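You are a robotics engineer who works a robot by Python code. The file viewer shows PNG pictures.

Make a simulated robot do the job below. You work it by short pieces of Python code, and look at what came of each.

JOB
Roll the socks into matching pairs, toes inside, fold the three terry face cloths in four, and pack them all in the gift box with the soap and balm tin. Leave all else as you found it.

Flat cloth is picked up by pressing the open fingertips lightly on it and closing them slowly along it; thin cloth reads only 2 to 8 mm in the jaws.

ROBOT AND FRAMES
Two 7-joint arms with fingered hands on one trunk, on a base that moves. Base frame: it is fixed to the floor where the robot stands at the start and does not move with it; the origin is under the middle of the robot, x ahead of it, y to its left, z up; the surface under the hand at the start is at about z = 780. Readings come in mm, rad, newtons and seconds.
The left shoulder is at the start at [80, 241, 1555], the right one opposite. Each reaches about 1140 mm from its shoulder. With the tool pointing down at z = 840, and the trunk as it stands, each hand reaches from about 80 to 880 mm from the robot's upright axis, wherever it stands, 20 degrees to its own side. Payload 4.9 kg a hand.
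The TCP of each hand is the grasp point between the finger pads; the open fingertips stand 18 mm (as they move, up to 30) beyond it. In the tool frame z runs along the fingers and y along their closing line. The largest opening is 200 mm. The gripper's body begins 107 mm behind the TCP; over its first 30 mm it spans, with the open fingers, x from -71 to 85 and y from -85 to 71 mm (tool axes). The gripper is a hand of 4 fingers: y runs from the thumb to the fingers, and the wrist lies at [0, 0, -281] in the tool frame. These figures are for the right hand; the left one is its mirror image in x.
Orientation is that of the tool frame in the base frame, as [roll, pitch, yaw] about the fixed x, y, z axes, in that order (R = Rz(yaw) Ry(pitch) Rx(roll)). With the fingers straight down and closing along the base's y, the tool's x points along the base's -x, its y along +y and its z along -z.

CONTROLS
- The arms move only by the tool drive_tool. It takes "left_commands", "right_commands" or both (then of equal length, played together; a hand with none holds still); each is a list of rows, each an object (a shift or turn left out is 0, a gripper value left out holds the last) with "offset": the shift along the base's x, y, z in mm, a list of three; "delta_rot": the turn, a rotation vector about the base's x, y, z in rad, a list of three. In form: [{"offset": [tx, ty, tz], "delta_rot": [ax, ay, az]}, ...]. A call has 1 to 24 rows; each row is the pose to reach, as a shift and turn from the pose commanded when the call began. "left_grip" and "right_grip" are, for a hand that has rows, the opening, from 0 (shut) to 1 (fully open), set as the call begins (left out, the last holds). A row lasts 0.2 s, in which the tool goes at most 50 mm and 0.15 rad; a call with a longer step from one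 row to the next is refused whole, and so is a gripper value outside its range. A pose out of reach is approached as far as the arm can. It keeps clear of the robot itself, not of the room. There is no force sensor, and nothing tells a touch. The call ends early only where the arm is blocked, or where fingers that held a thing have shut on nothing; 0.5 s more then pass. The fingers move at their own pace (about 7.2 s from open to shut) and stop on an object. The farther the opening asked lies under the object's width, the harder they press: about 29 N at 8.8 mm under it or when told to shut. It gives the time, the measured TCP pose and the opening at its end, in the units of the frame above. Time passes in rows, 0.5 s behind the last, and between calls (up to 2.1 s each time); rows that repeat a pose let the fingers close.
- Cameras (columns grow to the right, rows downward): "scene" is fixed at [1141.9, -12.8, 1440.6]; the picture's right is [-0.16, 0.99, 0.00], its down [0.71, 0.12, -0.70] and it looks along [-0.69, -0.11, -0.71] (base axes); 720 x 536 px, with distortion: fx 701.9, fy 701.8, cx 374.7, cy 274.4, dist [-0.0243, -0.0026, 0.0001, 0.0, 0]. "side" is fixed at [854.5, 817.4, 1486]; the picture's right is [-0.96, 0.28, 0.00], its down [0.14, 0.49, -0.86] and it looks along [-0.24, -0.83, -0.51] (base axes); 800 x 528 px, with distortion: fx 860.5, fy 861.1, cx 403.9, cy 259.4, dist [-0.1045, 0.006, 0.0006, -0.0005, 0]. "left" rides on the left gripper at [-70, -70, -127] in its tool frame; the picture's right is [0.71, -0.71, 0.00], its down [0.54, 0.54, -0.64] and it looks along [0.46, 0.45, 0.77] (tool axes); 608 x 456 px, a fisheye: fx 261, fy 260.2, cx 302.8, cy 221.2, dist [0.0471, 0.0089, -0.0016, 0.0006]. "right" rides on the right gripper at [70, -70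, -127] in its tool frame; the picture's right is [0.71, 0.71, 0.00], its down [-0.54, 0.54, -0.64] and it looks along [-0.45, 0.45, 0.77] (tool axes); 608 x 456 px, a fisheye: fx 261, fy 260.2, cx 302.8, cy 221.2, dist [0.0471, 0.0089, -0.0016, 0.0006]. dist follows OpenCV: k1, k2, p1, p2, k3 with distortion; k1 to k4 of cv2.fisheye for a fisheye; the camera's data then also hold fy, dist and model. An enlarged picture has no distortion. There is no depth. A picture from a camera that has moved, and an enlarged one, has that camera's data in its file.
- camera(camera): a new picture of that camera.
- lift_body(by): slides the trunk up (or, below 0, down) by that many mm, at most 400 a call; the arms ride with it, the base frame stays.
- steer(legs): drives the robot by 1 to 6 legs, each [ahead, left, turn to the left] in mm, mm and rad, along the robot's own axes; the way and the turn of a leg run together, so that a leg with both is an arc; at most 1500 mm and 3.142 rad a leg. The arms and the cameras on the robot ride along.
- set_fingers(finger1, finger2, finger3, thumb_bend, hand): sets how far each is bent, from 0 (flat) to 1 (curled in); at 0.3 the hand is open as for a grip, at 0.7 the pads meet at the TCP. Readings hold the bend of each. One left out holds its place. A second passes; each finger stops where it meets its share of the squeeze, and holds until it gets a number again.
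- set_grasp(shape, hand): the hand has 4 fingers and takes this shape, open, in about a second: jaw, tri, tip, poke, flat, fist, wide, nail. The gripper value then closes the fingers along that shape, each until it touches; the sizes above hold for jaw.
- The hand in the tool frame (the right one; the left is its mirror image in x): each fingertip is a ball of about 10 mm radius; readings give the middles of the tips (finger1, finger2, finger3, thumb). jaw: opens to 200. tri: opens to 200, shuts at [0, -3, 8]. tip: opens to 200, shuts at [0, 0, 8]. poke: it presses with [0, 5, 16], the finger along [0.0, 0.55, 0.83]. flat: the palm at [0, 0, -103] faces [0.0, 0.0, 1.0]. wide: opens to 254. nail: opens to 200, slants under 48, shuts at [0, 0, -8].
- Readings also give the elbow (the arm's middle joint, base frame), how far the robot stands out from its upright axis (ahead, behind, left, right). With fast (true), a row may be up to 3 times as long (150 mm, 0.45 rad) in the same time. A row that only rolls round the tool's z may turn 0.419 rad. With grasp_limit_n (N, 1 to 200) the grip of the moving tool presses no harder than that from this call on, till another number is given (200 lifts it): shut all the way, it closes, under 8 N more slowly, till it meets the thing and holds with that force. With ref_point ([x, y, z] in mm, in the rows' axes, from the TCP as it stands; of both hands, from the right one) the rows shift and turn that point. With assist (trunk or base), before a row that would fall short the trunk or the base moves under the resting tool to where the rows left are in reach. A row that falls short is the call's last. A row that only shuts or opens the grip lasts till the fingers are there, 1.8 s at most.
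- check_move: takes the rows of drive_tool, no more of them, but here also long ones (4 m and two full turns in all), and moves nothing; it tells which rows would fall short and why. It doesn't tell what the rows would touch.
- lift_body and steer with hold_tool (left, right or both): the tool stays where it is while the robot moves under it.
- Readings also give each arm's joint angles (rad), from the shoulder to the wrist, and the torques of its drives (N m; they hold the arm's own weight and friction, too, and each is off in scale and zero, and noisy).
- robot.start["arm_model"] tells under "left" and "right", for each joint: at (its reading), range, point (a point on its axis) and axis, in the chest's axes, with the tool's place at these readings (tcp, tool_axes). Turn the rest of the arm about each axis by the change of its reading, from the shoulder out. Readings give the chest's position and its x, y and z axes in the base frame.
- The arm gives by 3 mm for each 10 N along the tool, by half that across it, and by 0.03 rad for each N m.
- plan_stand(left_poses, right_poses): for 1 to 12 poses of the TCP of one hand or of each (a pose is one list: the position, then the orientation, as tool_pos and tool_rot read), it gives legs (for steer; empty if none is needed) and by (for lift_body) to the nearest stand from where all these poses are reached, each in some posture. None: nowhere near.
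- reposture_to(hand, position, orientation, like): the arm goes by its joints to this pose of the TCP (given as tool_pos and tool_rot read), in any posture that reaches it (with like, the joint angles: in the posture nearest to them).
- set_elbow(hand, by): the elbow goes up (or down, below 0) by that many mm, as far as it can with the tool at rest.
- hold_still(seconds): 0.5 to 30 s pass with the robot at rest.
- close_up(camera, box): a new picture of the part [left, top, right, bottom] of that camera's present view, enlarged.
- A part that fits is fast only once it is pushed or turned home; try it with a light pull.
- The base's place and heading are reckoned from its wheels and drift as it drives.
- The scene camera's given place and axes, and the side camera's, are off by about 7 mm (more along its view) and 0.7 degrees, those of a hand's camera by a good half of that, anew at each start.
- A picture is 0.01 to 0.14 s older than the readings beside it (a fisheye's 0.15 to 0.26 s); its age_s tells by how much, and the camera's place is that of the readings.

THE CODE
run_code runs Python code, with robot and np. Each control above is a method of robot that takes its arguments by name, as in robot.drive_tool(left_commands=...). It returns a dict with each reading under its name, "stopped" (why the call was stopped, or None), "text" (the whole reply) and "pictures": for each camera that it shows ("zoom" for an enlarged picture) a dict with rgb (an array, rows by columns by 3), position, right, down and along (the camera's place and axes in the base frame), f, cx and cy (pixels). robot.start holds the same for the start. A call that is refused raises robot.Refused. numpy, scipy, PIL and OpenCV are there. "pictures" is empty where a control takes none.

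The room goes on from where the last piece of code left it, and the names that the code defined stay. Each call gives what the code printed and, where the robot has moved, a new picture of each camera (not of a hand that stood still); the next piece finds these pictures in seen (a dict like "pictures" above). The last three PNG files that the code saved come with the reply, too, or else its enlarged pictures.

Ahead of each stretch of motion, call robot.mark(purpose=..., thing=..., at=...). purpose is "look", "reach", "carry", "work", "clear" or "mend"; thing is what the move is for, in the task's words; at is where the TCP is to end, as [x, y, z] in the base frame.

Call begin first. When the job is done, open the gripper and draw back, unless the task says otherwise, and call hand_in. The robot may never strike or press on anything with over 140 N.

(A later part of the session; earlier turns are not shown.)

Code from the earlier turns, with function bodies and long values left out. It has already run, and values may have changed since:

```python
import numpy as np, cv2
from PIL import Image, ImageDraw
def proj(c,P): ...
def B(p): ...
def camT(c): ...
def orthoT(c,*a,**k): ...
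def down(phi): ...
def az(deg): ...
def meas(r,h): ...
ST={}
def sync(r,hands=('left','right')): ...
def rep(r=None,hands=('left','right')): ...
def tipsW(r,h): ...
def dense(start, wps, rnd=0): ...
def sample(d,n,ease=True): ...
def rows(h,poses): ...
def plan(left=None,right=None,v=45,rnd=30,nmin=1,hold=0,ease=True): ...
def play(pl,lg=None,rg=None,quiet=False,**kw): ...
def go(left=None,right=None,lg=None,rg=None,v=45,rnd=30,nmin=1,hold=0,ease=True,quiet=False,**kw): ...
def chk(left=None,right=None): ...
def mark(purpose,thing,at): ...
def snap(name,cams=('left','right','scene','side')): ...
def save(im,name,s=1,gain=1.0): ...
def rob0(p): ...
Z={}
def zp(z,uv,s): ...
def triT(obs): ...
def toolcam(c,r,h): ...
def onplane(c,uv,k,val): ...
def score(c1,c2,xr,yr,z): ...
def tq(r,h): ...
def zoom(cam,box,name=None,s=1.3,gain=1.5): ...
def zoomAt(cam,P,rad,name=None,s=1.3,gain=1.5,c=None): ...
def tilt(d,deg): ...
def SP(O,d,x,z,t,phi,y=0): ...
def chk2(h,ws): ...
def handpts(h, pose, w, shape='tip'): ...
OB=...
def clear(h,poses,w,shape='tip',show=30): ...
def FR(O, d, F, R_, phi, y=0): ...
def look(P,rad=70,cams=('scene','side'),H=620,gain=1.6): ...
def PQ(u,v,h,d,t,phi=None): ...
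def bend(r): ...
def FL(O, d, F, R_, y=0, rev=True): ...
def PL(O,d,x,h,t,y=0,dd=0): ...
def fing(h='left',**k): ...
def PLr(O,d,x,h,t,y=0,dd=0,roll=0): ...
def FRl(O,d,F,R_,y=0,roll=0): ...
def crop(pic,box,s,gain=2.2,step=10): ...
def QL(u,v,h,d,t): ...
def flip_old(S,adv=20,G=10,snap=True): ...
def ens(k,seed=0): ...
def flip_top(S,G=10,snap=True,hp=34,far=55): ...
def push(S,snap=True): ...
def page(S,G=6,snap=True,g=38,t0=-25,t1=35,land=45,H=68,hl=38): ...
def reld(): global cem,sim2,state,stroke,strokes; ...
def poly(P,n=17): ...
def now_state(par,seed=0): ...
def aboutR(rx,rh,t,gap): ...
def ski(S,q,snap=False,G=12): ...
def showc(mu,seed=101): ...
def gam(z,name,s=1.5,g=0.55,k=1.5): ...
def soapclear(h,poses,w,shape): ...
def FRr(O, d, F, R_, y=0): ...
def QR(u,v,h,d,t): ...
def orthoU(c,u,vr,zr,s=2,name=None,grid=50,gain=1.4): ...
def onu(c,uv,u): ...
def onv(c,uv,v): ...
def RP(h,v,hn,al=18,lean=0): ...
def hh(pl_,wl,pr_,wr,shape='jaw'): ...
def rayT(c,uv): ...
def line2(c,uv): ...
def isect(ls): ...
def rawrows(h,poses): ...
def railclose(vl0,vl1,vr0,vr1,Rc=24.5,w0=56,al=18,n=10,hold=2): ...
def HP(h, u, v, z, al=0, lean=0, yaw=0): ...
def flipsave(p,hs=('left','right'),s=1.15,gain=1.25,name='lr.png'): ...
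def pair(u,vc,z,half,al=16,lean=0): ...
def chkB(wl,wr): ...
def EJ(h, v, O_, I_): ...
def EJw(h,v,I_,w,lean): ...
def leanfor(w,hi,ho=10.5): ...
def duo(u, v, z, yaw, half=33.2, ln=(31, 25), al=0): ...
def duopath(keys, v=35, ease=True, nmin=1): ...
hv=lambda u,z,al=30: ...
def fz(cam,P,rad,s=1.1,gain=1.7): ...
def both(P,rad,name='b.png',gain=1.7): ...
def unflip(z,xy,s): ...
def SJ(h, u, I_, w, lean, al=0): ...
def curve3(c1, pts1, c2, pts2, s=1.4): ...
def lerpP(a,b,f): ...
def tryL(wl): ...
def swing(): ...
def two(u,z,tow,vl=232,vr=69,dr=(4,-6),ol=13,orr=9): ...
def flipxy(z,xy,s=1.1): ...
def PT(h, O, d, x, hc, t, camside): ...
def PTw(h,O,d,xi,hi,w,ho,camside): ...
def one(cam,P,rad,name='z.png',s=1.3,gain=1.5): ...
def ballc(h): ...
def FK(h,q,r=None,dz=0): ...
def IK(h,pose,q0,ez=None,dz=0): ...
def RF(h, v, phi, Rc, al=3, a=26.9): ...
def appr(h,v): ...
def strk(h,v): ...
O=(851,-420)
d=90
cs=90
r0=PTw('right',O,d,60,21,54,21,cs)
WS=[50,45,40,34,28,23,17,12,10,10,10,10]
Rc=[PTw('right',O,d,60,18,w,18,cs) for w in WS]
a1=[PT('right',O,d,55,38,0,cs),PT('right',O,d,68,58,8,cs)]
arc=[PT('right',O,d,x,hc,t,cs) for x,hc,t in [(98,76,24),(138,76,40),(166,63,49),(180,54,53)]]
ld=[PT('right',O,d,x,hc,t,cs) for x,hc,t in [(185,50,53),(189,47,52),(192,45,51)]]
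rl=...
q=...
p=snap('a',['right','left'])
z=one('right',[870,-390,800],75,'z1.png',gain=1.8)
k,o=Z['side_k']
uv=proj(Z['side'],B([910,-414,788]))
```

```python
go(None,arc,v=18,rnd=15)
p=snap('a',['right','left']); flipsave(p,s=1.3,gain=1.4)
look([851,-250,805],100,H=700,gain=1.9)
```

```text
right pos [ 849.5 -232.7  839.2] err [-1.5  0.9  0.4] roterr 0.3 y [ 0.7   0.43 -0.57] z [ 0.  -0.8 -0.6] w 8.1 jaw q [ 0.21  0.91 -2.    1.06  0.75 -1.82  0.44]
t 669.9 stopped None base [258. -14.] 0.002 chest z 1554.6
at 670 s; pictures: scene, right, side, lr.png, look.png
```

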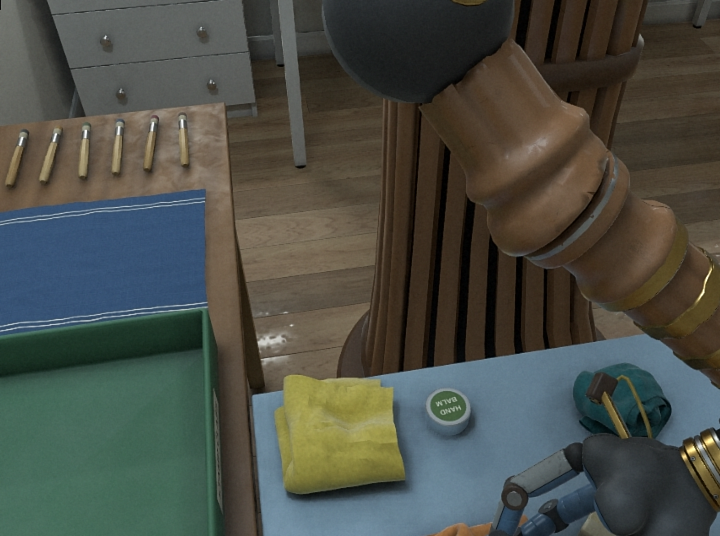

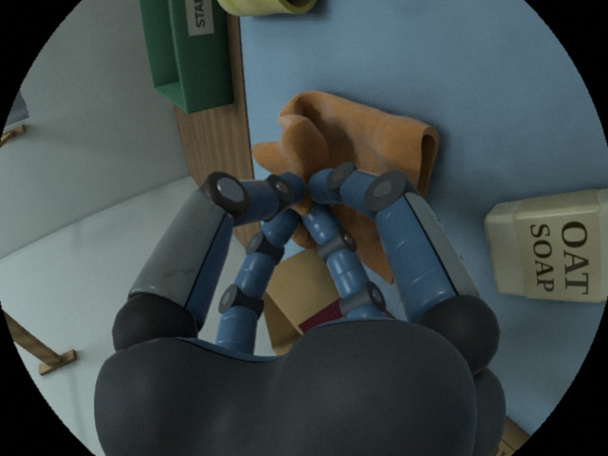

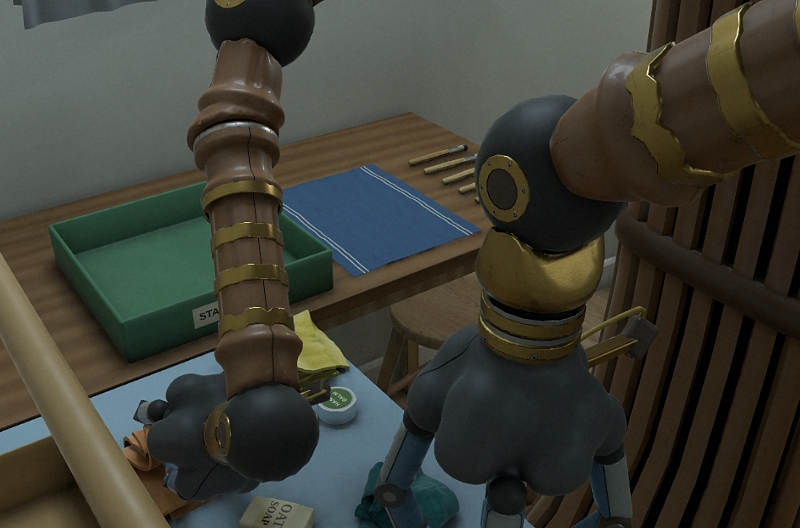

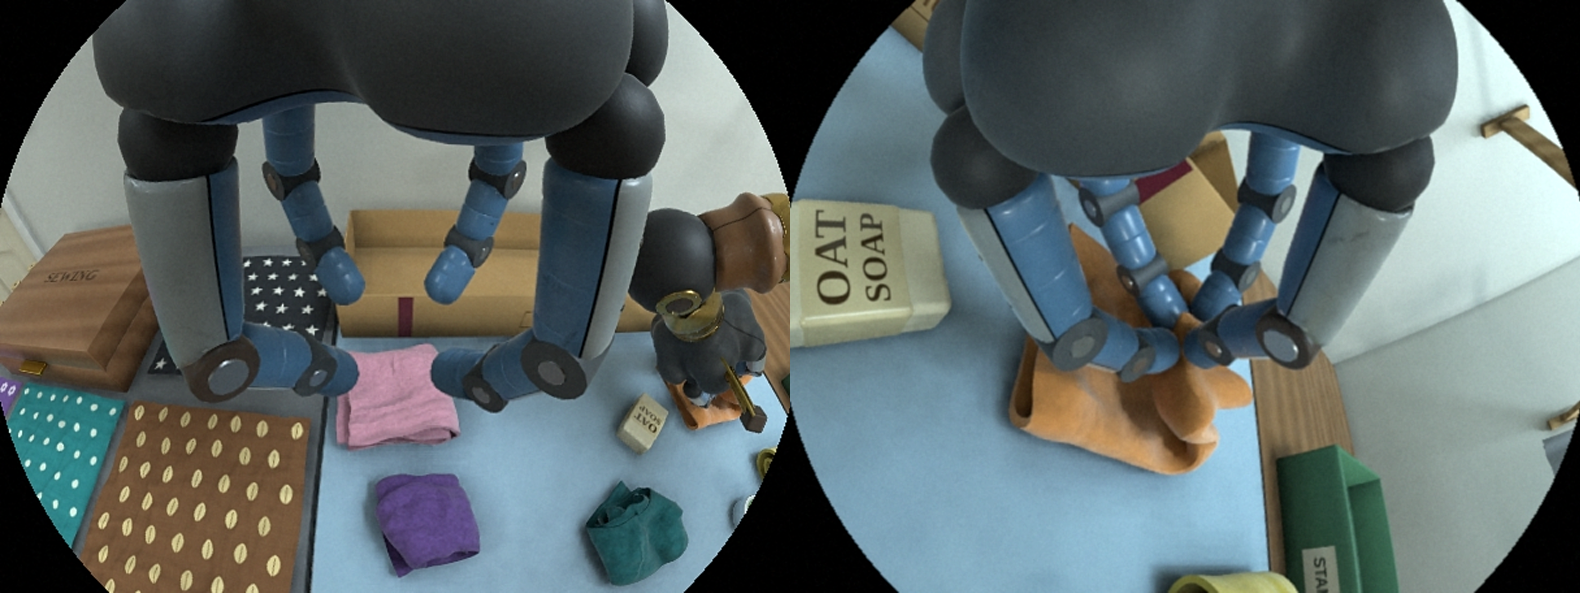

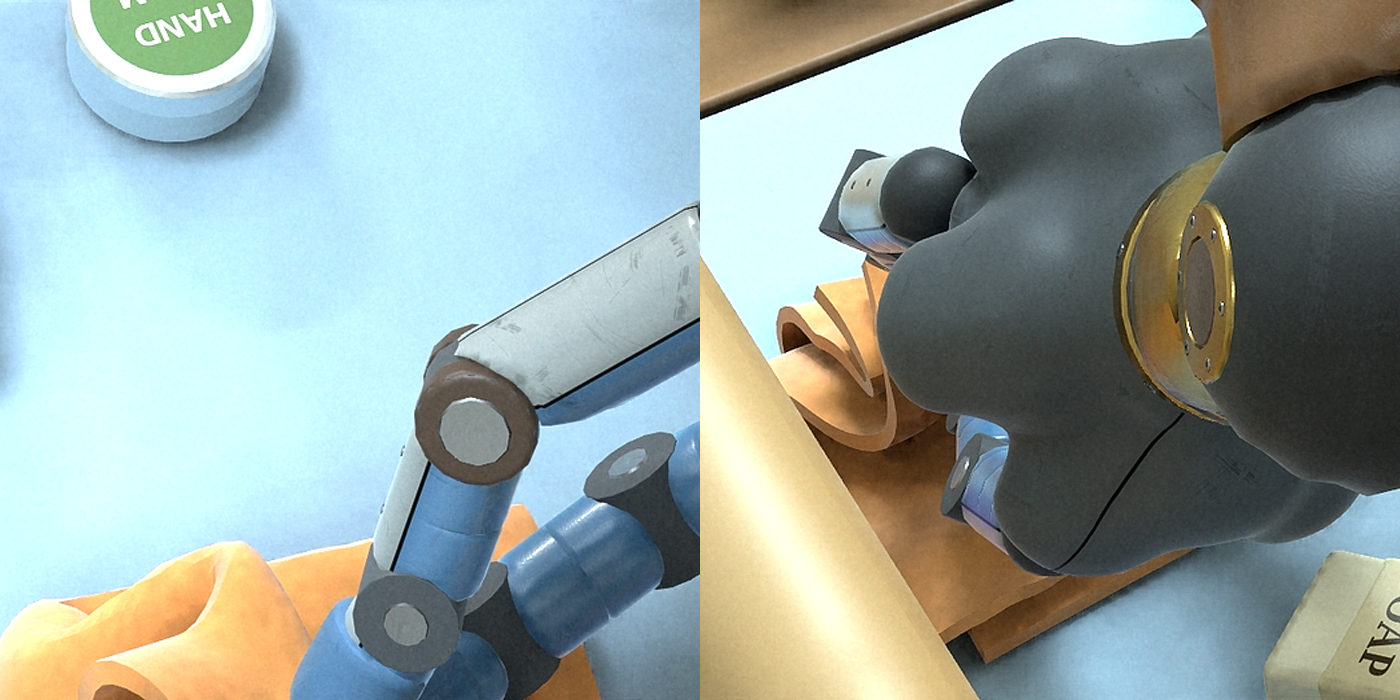

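```python
play({'right':ld},quiet=True)
mark('clear','orange face cloth',rl[-1][0])
play({'right':rl},rg=0.22)
p=snap('a',['right','left']); flipsave(p,s=1.3,gain=1.4)
one('right',[851,-245,800],100,'z1.png',gain=1.6)
look([851,-245,805],100,H=700,gain=1.9)
```

```text
right pos [ 849.3 -177.4  890.1] err [-1.7  0.1  0.9] roterr 0.3 y [ 0.7   0.64 -0.31] z [ 0.   -0.44 -0.9 ] w 44.8 jaw q [ 0.51  0.98 -1.91  1.52  0.8  -1.68  0.43]
t 673.7 stopped None base [258. -14.] 0.002 chest z 1555.2
at 674 s; pictures: scene, right, side, lr.png, z1.png, look.png
```

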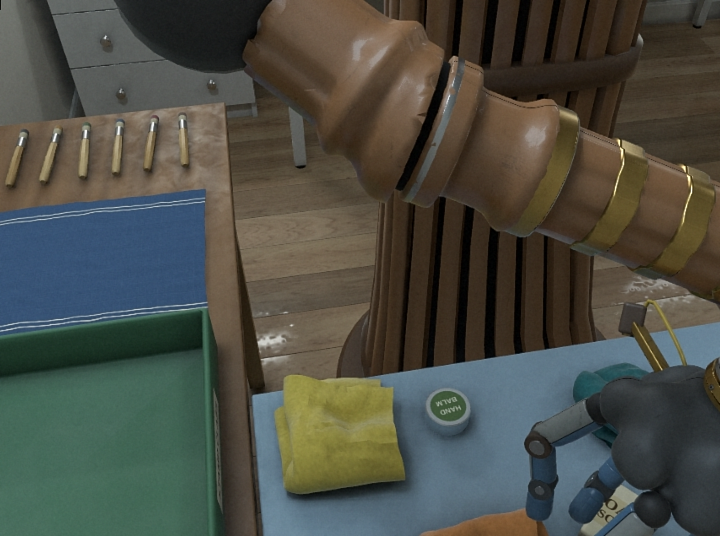

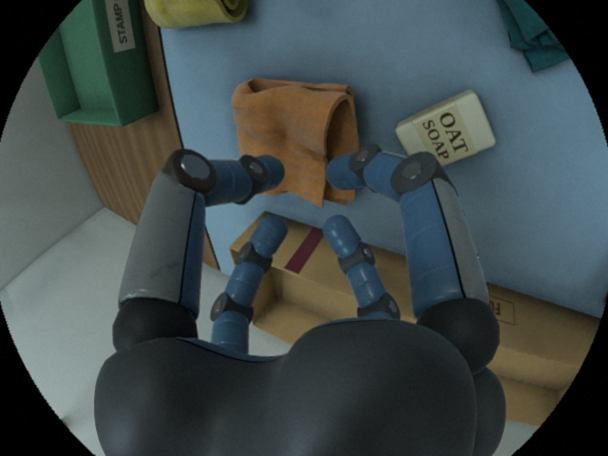

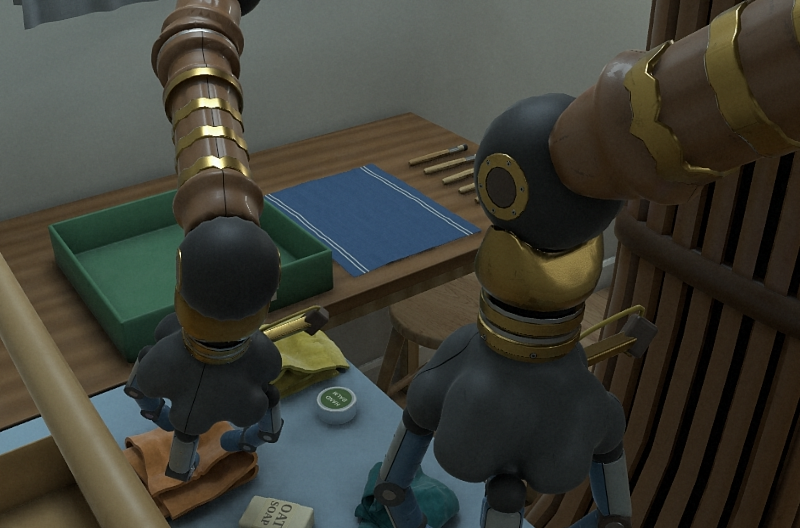

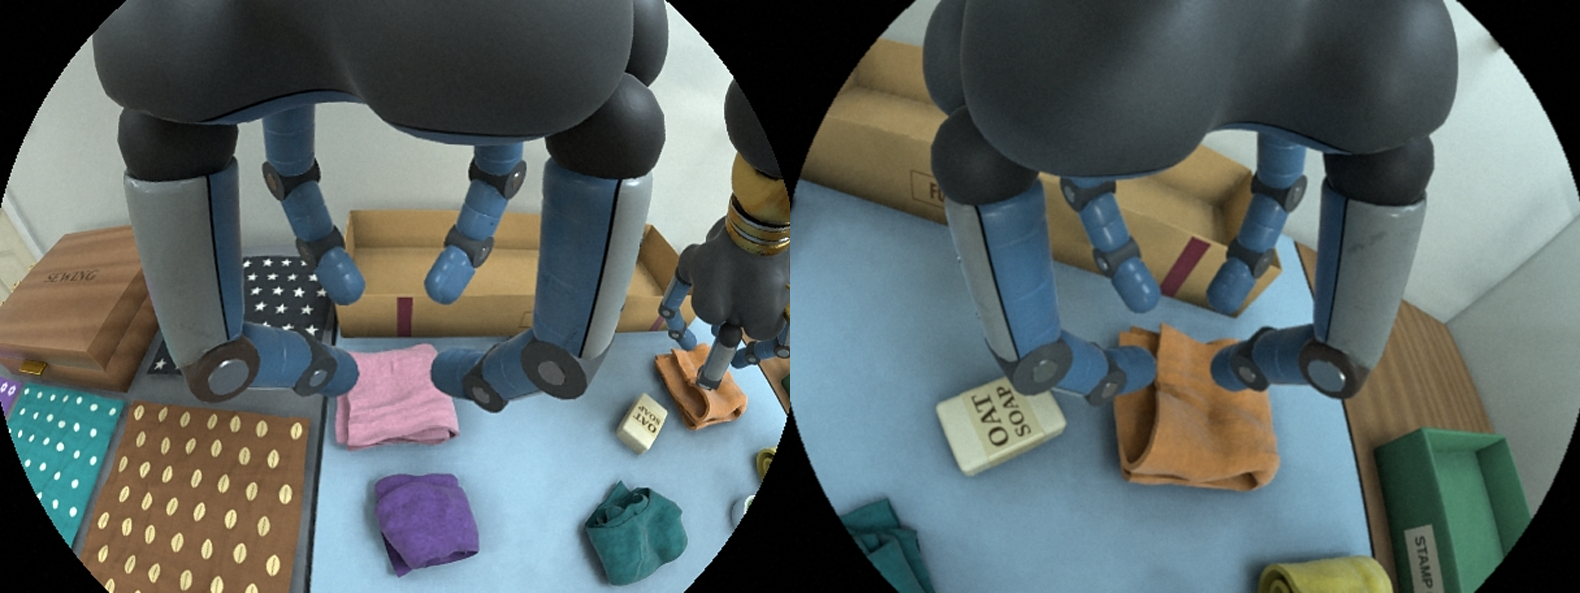

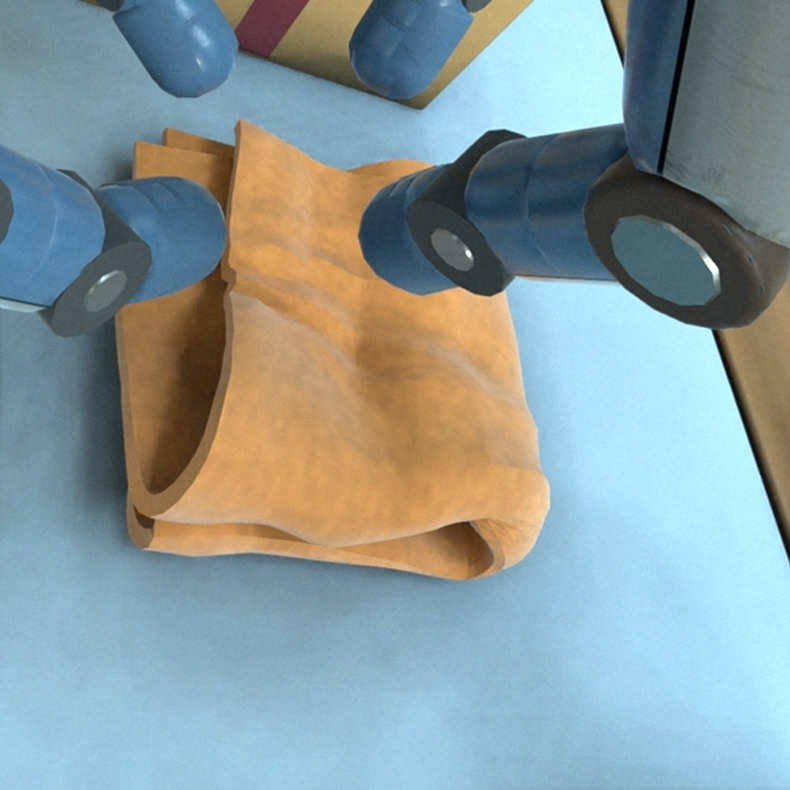

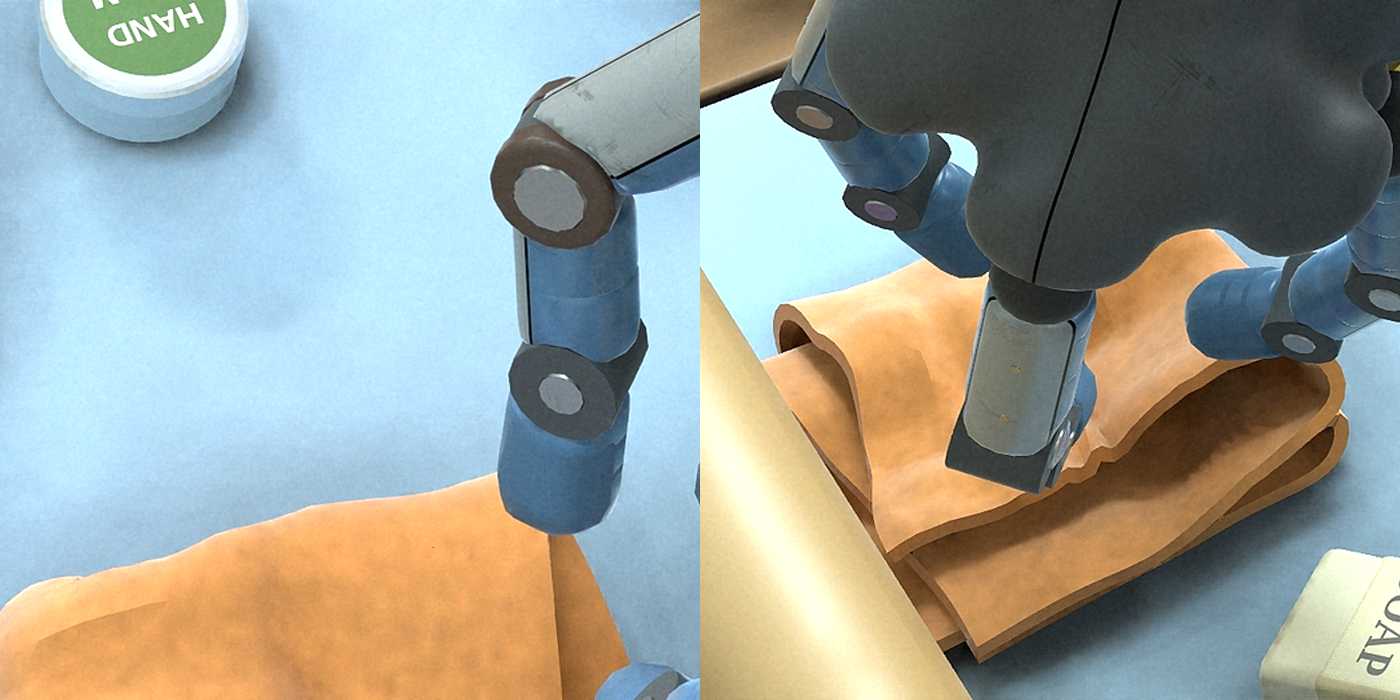

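```python
for shp,w_ in [('jaw',20),('jaw',56),('jaw',85),('jaw',115),('tip',60),('tip',110)]:
    ps=(np.array([0,0,0.]),down(0)); C,Rr_,K=handpts('right',ps,w_,shp)
    out=[]
    for k in range(4):
        m=K==k; rad=np.hypot(C[m,0],C[m,1])+Rr_[m]; zz=C[m,2]+8
        out.append([(int(z_),int(r_)) for z_,r_ in zip(zz[::3],rad[::3])])
    print(shp,w_,out[0],'\n   ',out[1])
p=snap('a',['right','left'])
a=orthoT(p['left'],(600,1200),(-320,320),800,1.7,'o.png',50,1.5)
one('left',[870,200,795],95,'z1.png',gain=1.5); one('left',[728,175,800],80,'z2.png',gain=2.2);
```

```text
jaw 20 [(127, 77), (87, 77), (59, 76), (37, 62), (21, 52), (8, 39)] 
    [(127, 77), (87, 77), (59, 76), (37, 62), (21, 52), (8, 39)]
jaw 56 [(127, 77), (87, 83), (59, 86), (37, 75), (21, 68), (8, 56)] 
    [(127, 77), (87, 83), (59, 86), (37, 75), (21, 68), (8, 56)]
jaw 85 [(127, 77), (87, 85), (59, 90), (37, 82), (21, 77), (8, 68)] 
    [(127, 77), (87, 85), (59, 90), (37, 82), (21, 77), (8, 68)]
jaw 115 [(127, 77), (87, 87), (59, 93), (37, 90), (21, 87), (8, 81)] 
    [(127, 77), (87, 87), (59, 93), (37, 90), (21, 87), (8, 81)]
tip 60 [(127, 77), (94, 101), (72, 116), (54, 130), (42, 139), (29, 149)] 
    [(127, 77), (87, 83), (59, 87), (37, 76), (21, 69), (8, 58)]
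tip 110 [(127, 77), (94, 101), (72, 116), (54, 130), (42, 139), (29, 149)] 
    [(127, 77), (87, 86), (59, 92), (37, 88), (21, 86), (8, 79)]
at 674 s; pictures: o.png, z1.png, z2.png
```

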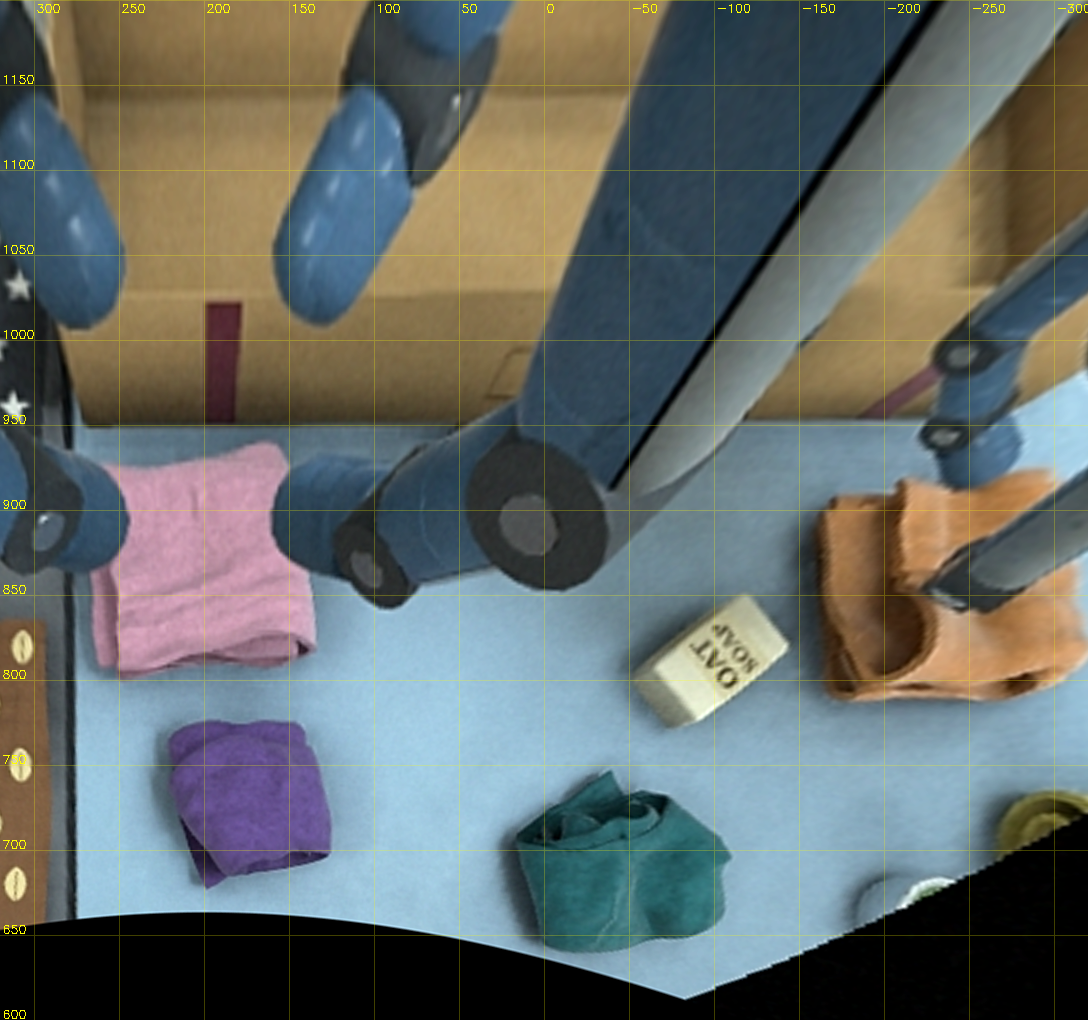

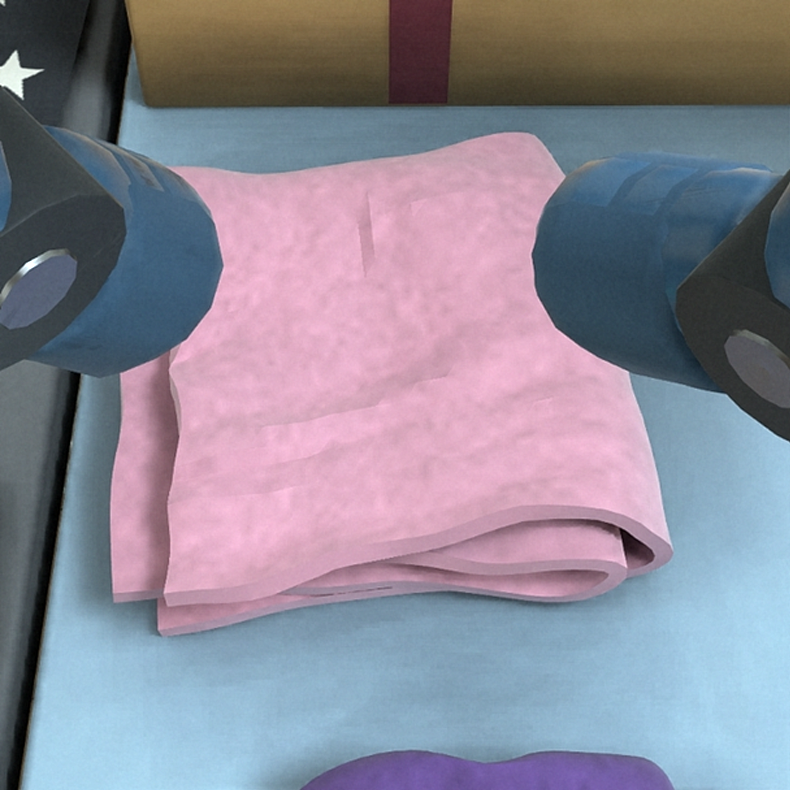

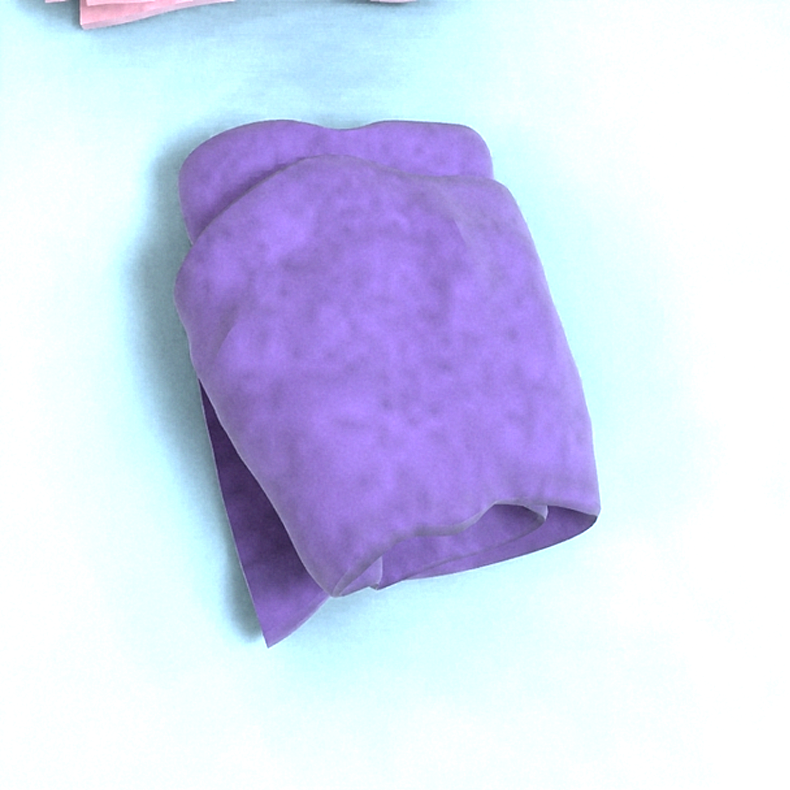

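```python
OB['orange']=([790,-302,780],[918,-178,826]); OB.pop('cloths',None)
lw=[HP('left',728,174,1015,0,0,-27)]
rw=[HP('right',800,-135,965,5,-10,20),HP('right',690,-42,1015,0,0,69)]
pl=plan(lw,rw,v=35)
print(min(hh(a,110,b,110) for a,b in zip(pl['left'],pl['right'])))
chkB(pl['left'],pl['right'])
for h,ps,tg in [('left',lw[-1],[HP('left',728,174,793,0,0,-27),HP('left',1067,97,793,0,0,-45)]),('right',rw[-1],[HP('right',690,-42,793,0,0,69),HP('right',1067,-8,793,0,0,45)])]:
    q=np.array(ST['r'][h+'_joint angles'])
    for t_,dz in [(ps,0),(tg[0],-120),(tg[1],-120)]:
        for k in range(3): q,e,el=IK(h,t_,q,None,dz)
        print(h,q.round(2),e,el)
```

```text
80.7
['every row is in reach']
left [ 0.68  1.69 -2.35  2.19  1.15 -0.88  0.36] 0.0 [ 705.  483. 1579.]
left [ 0.64  1.5  -2.45  2.02  1.01 -0.85  0.37] 0.0 [ 709.  470. 1372.]
left [ 0.23  1.25 -1.97  0.83  1.59 -1.07 -0.91] 0.0 [ 755.  285. 1280.]
right [ 0.6   1.16 -1.98  2.15  1.   -1.48 -0.33] 0.0 [ 693. -453. 1362.]
right [ 0.59  1.07 -2.11  1.98  0.88 -1.34 -0.38] 0.0 [ 675. -439. 1200.]
right [-0.02  1.13 -1.61  0.59  1.35 -1.19 -0.91] 0.0 [ 742. -208. 1245.]
at 674 s; pictures: scene, side
```

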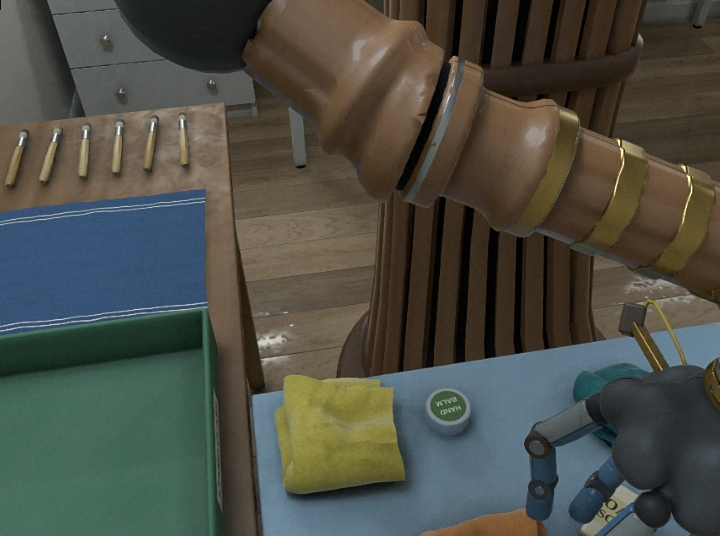

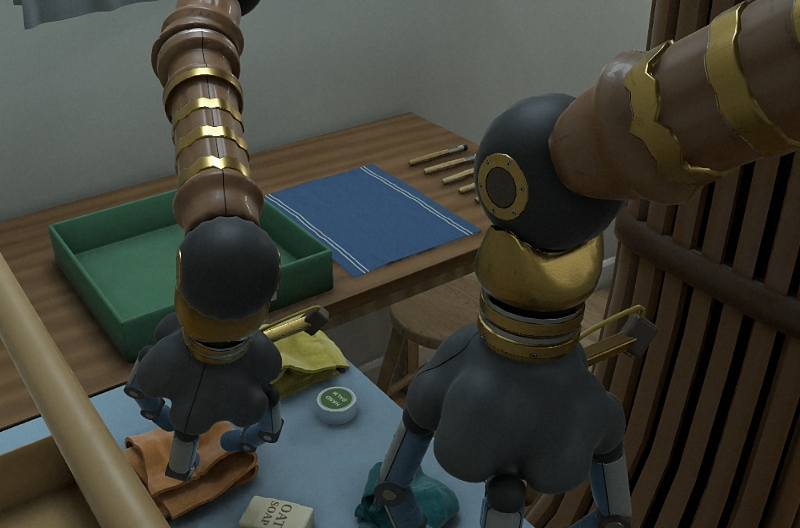

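```python
mark('reach','purple sock roll',[728,174,888])
play(pl,lg=0.56,rg=0.6,quiet=True)
r=robot.lift_body(by=-135); ST['r']=r; sync(r); print(r['stopped']); rep()
p=snap('a',['left','right','scene','side'])
a=orthoT(p['left'],(650,810),(95,255),805,4,None,25,2.4); b=orthoT(p['right'],(610,770),(-122,38),805,4,None,25,2.4)
Image.fromarray(np.concatenate([a,b],1)).save('o.png')
both_=np.concatenate([fz('left',[728,174,800],80,gain=2.4),fz('right',[690,-42,800],80,gain=2.6)],1); Image.fromarray(both_).save('b.png')
look([690,-42,800],75,H=650,gain=2.6)
```

```text
None
left pos [725.6 173.7 889.2] err [0. 0. 0.] roterr 0.0 y [ 0.31 -0.95  0.01] z [ 0.   -0.01 -1.  ] w 111.0 jaw q [ 0.73  1.65 -2.31  2.22  1.13 -0.94  0.35]
right pos [688.3 -42.2 889. ] err [0. 0. 0.] roterr 0.0 y [-0.41  0.91 -0.  ] z [-0. -0. -1.] w 119.1 jaw q [ 0.58  1.2  -2.    2.16  1.02 -1.46 -0.29]
t 679.9 stopped None base [258. -14.] 0.002 chest z 1420.8
at 680 s; pictures: scene, right, left, side, o.png, b.png, look.png
```

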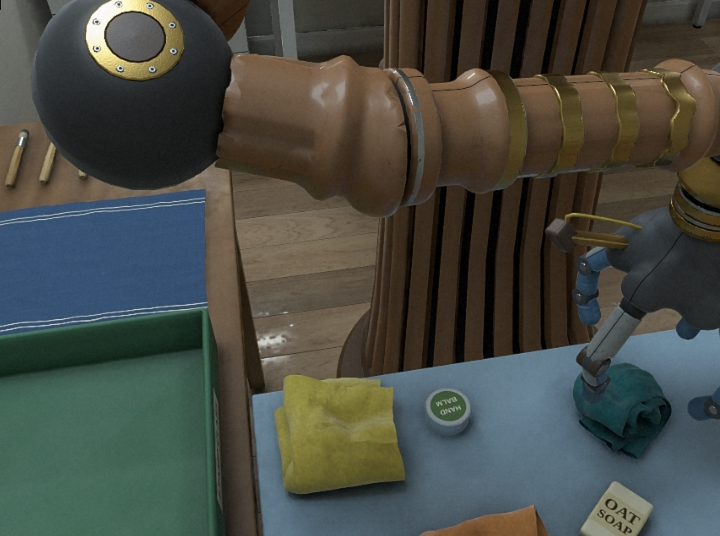

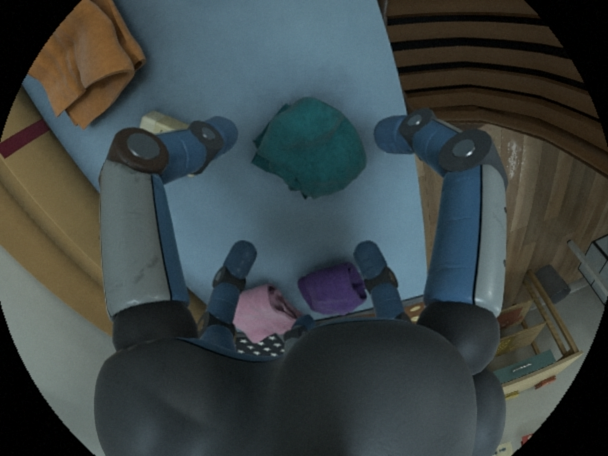

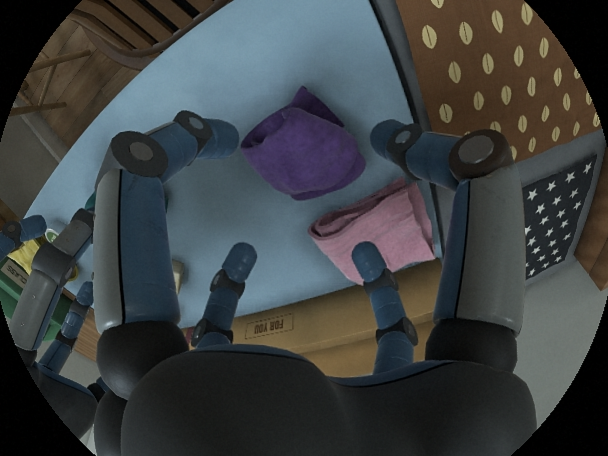

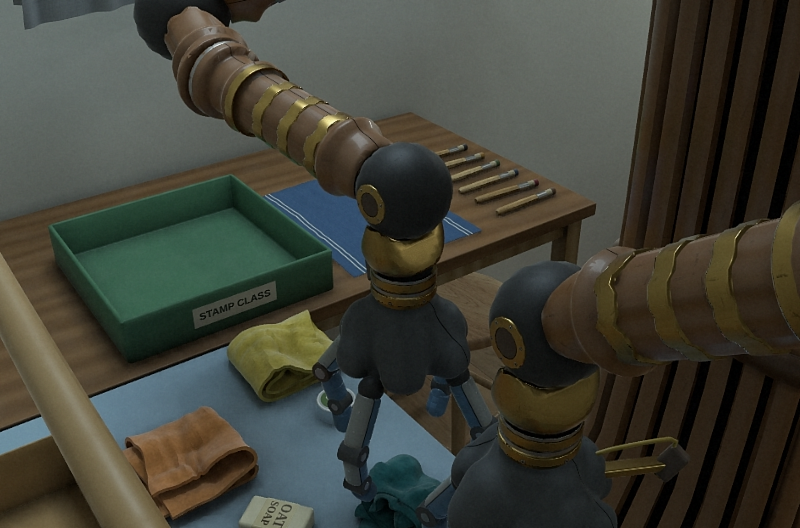

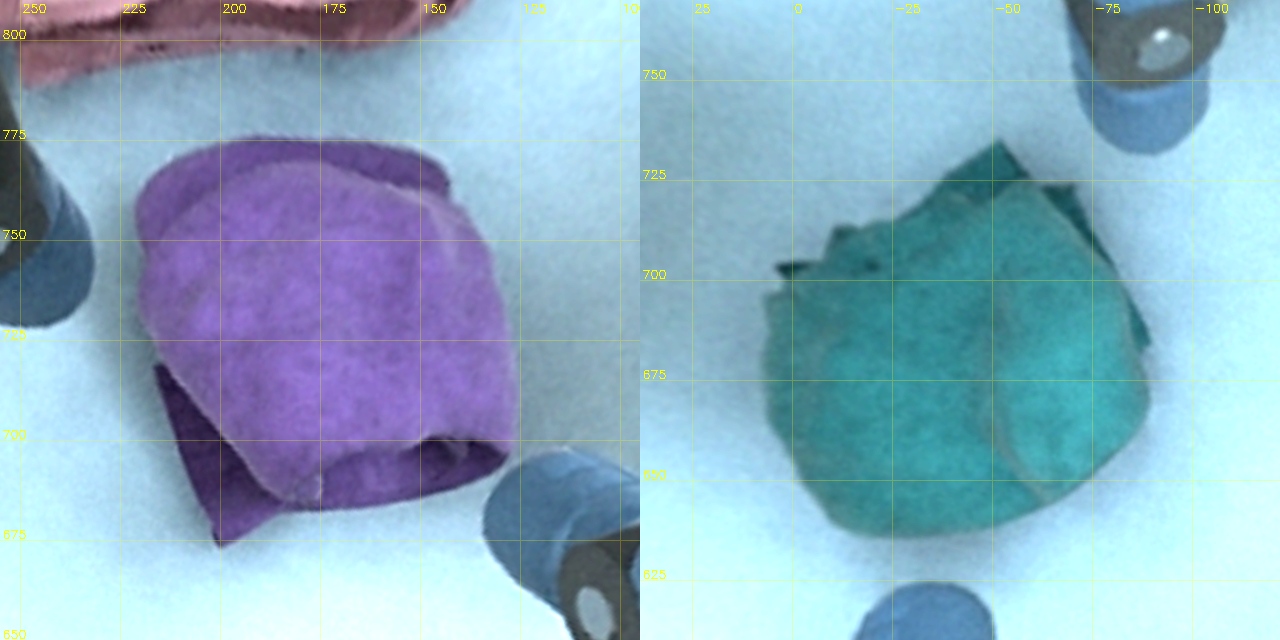

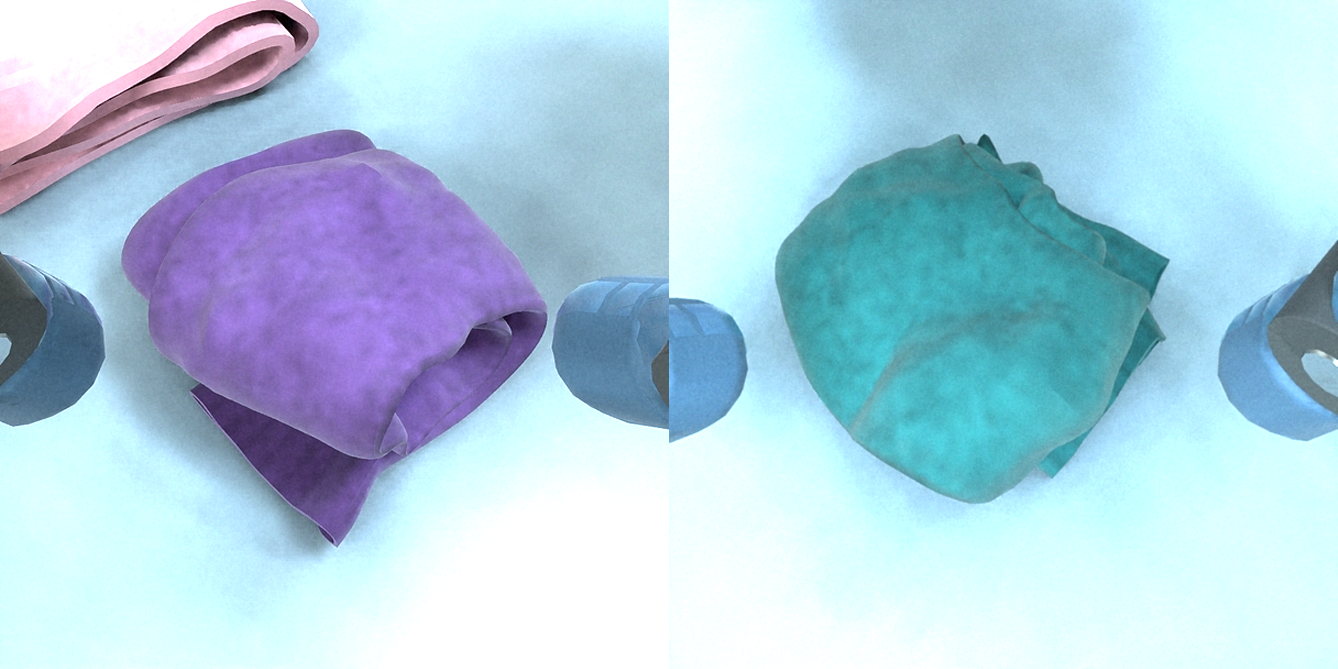

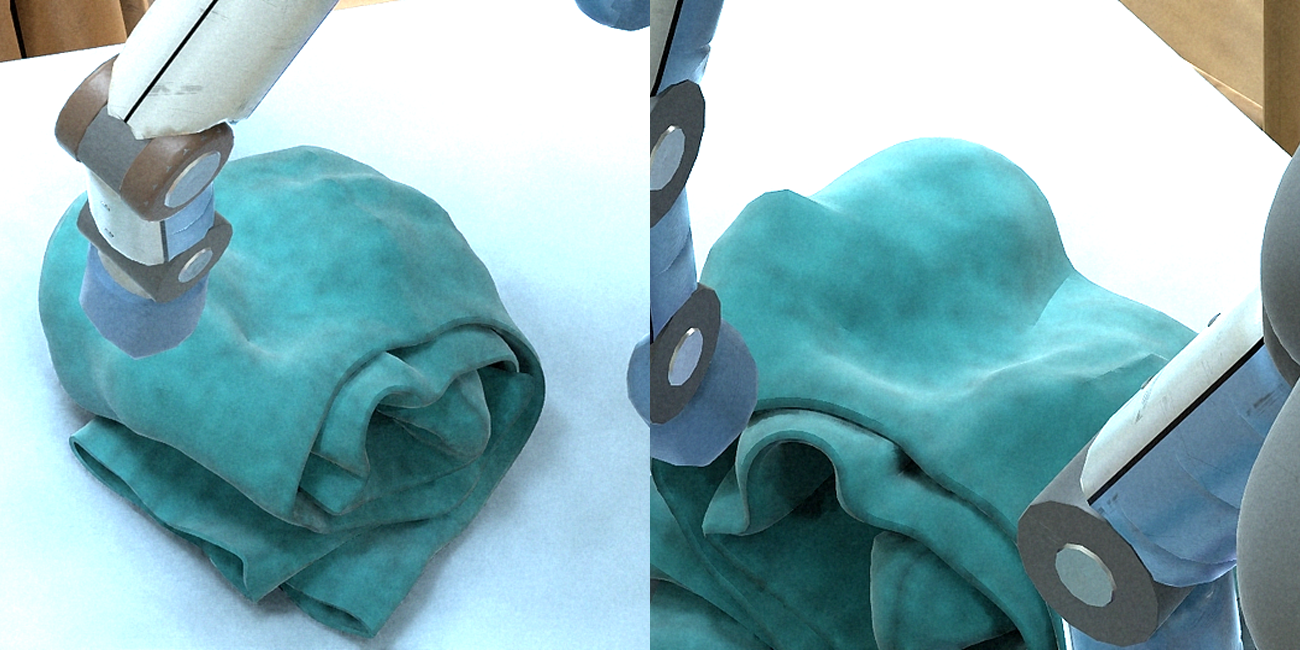

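```python
g=HP('left',728,174,792.5,0,0,-27)
mark('reach','purple sock roll',g[0])
go([g],None,v=22,grasp_limit_n=6)
r=robot.set_fingers(finger1=0.51,finger3=0.51,finger2=0.615,thumb_bend=0.615,hand='left'); ST['r']=r; print(r['stopped'],r['left_bend'],r['left_fingertips'],r['left_gripper_width'])
z=one('left',[728,174,805],80,'z1.png',gain=2.4)
```

```text
left pos [728.2 174.6 799.9] err [ 0.2  0.6 -0.6] roterr 0.2 y [ 0.31 -0.95 -0.  ] z [-0.  0. -1.] w 111.2 jaw q [ 0.75  1.44 -2.35  2.06  1.   -0.98  0.29]
t 681.3 stopped None base [258. -14.] 0.002 chest z 1420.3
None [0.51, 0.49, 0.51, 0.52] [[-57.5, -0.4, 7.9], [0.0, 62.4, 8.9], [58.4, 0.1, 7.3], [0.2, -62.2, 11.5]] 69.4
at 683 s; pictures: scene, left, side, z1.png
```

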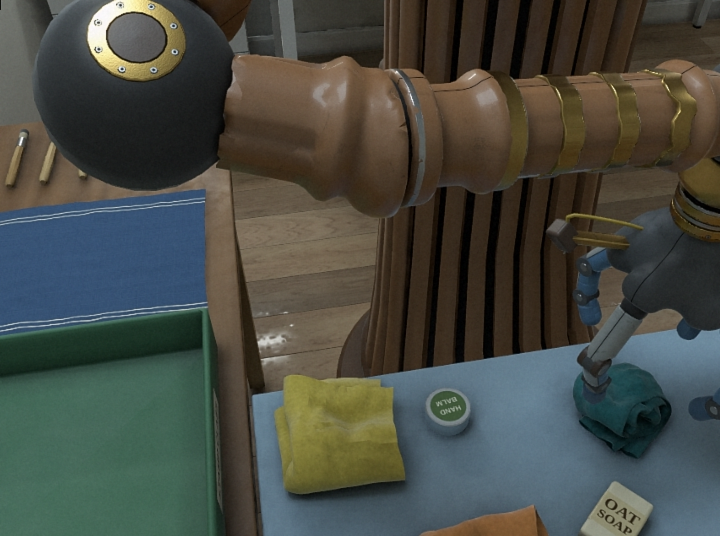

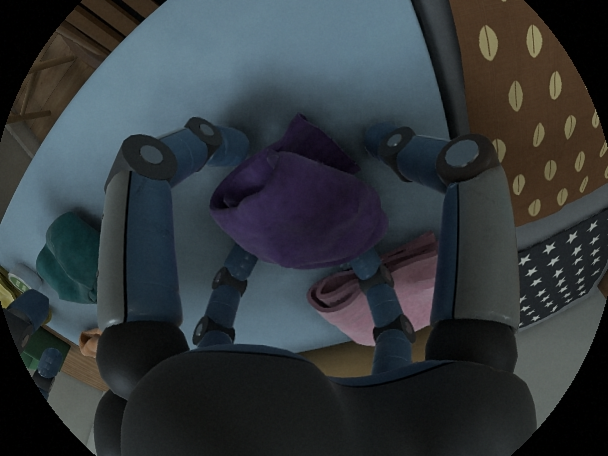

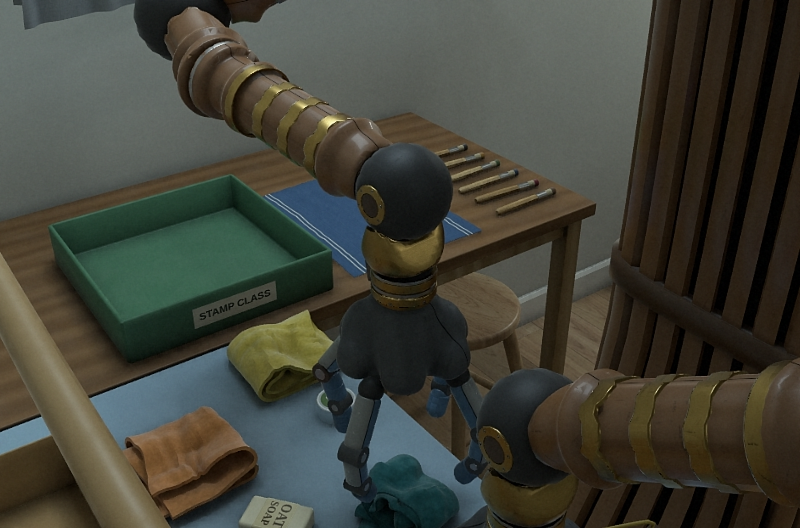

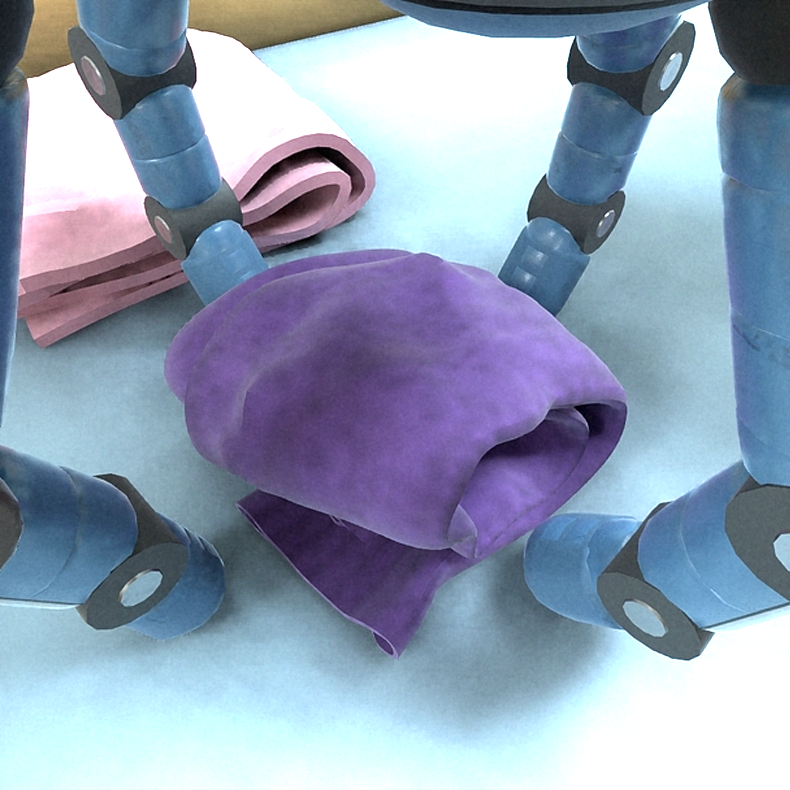

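```python
g=HP('left',728,174,797,0,0,-27)
go([g],None,v=22,quiet=True)
r=ST['r']; print(r['left_bend'],r['left_fingertips'])
r=robot.set_fingers(finger2=0.615,thumb_bend=0.615,hand='left'); ST['r']=r; print(r['stopped'],r['left_bend'],r['left_fingertips'],r['left_gripper_width'])
z=one('left',[728,174,805],80,'z1.png',gain=2.4)
```

```text
[0.51, 0.49, 0.51, 0.52] [[-57.5, -0.4, 7.9], [0.1, 62.2, 9.7], [58.4, 0.1, 7.3], [-0.4, -59.8, 11.4]]
None [0.51, 0.53, 0.51, 0.59] [[-57.5, -0.4, 7.9], [0.2, 50.8, 11.0], [58.4, 0.1, 7.3], [0.3, -41.7, 9.9]] 55.9
at 685 s; pictures: scene, left, side, z1.png
```

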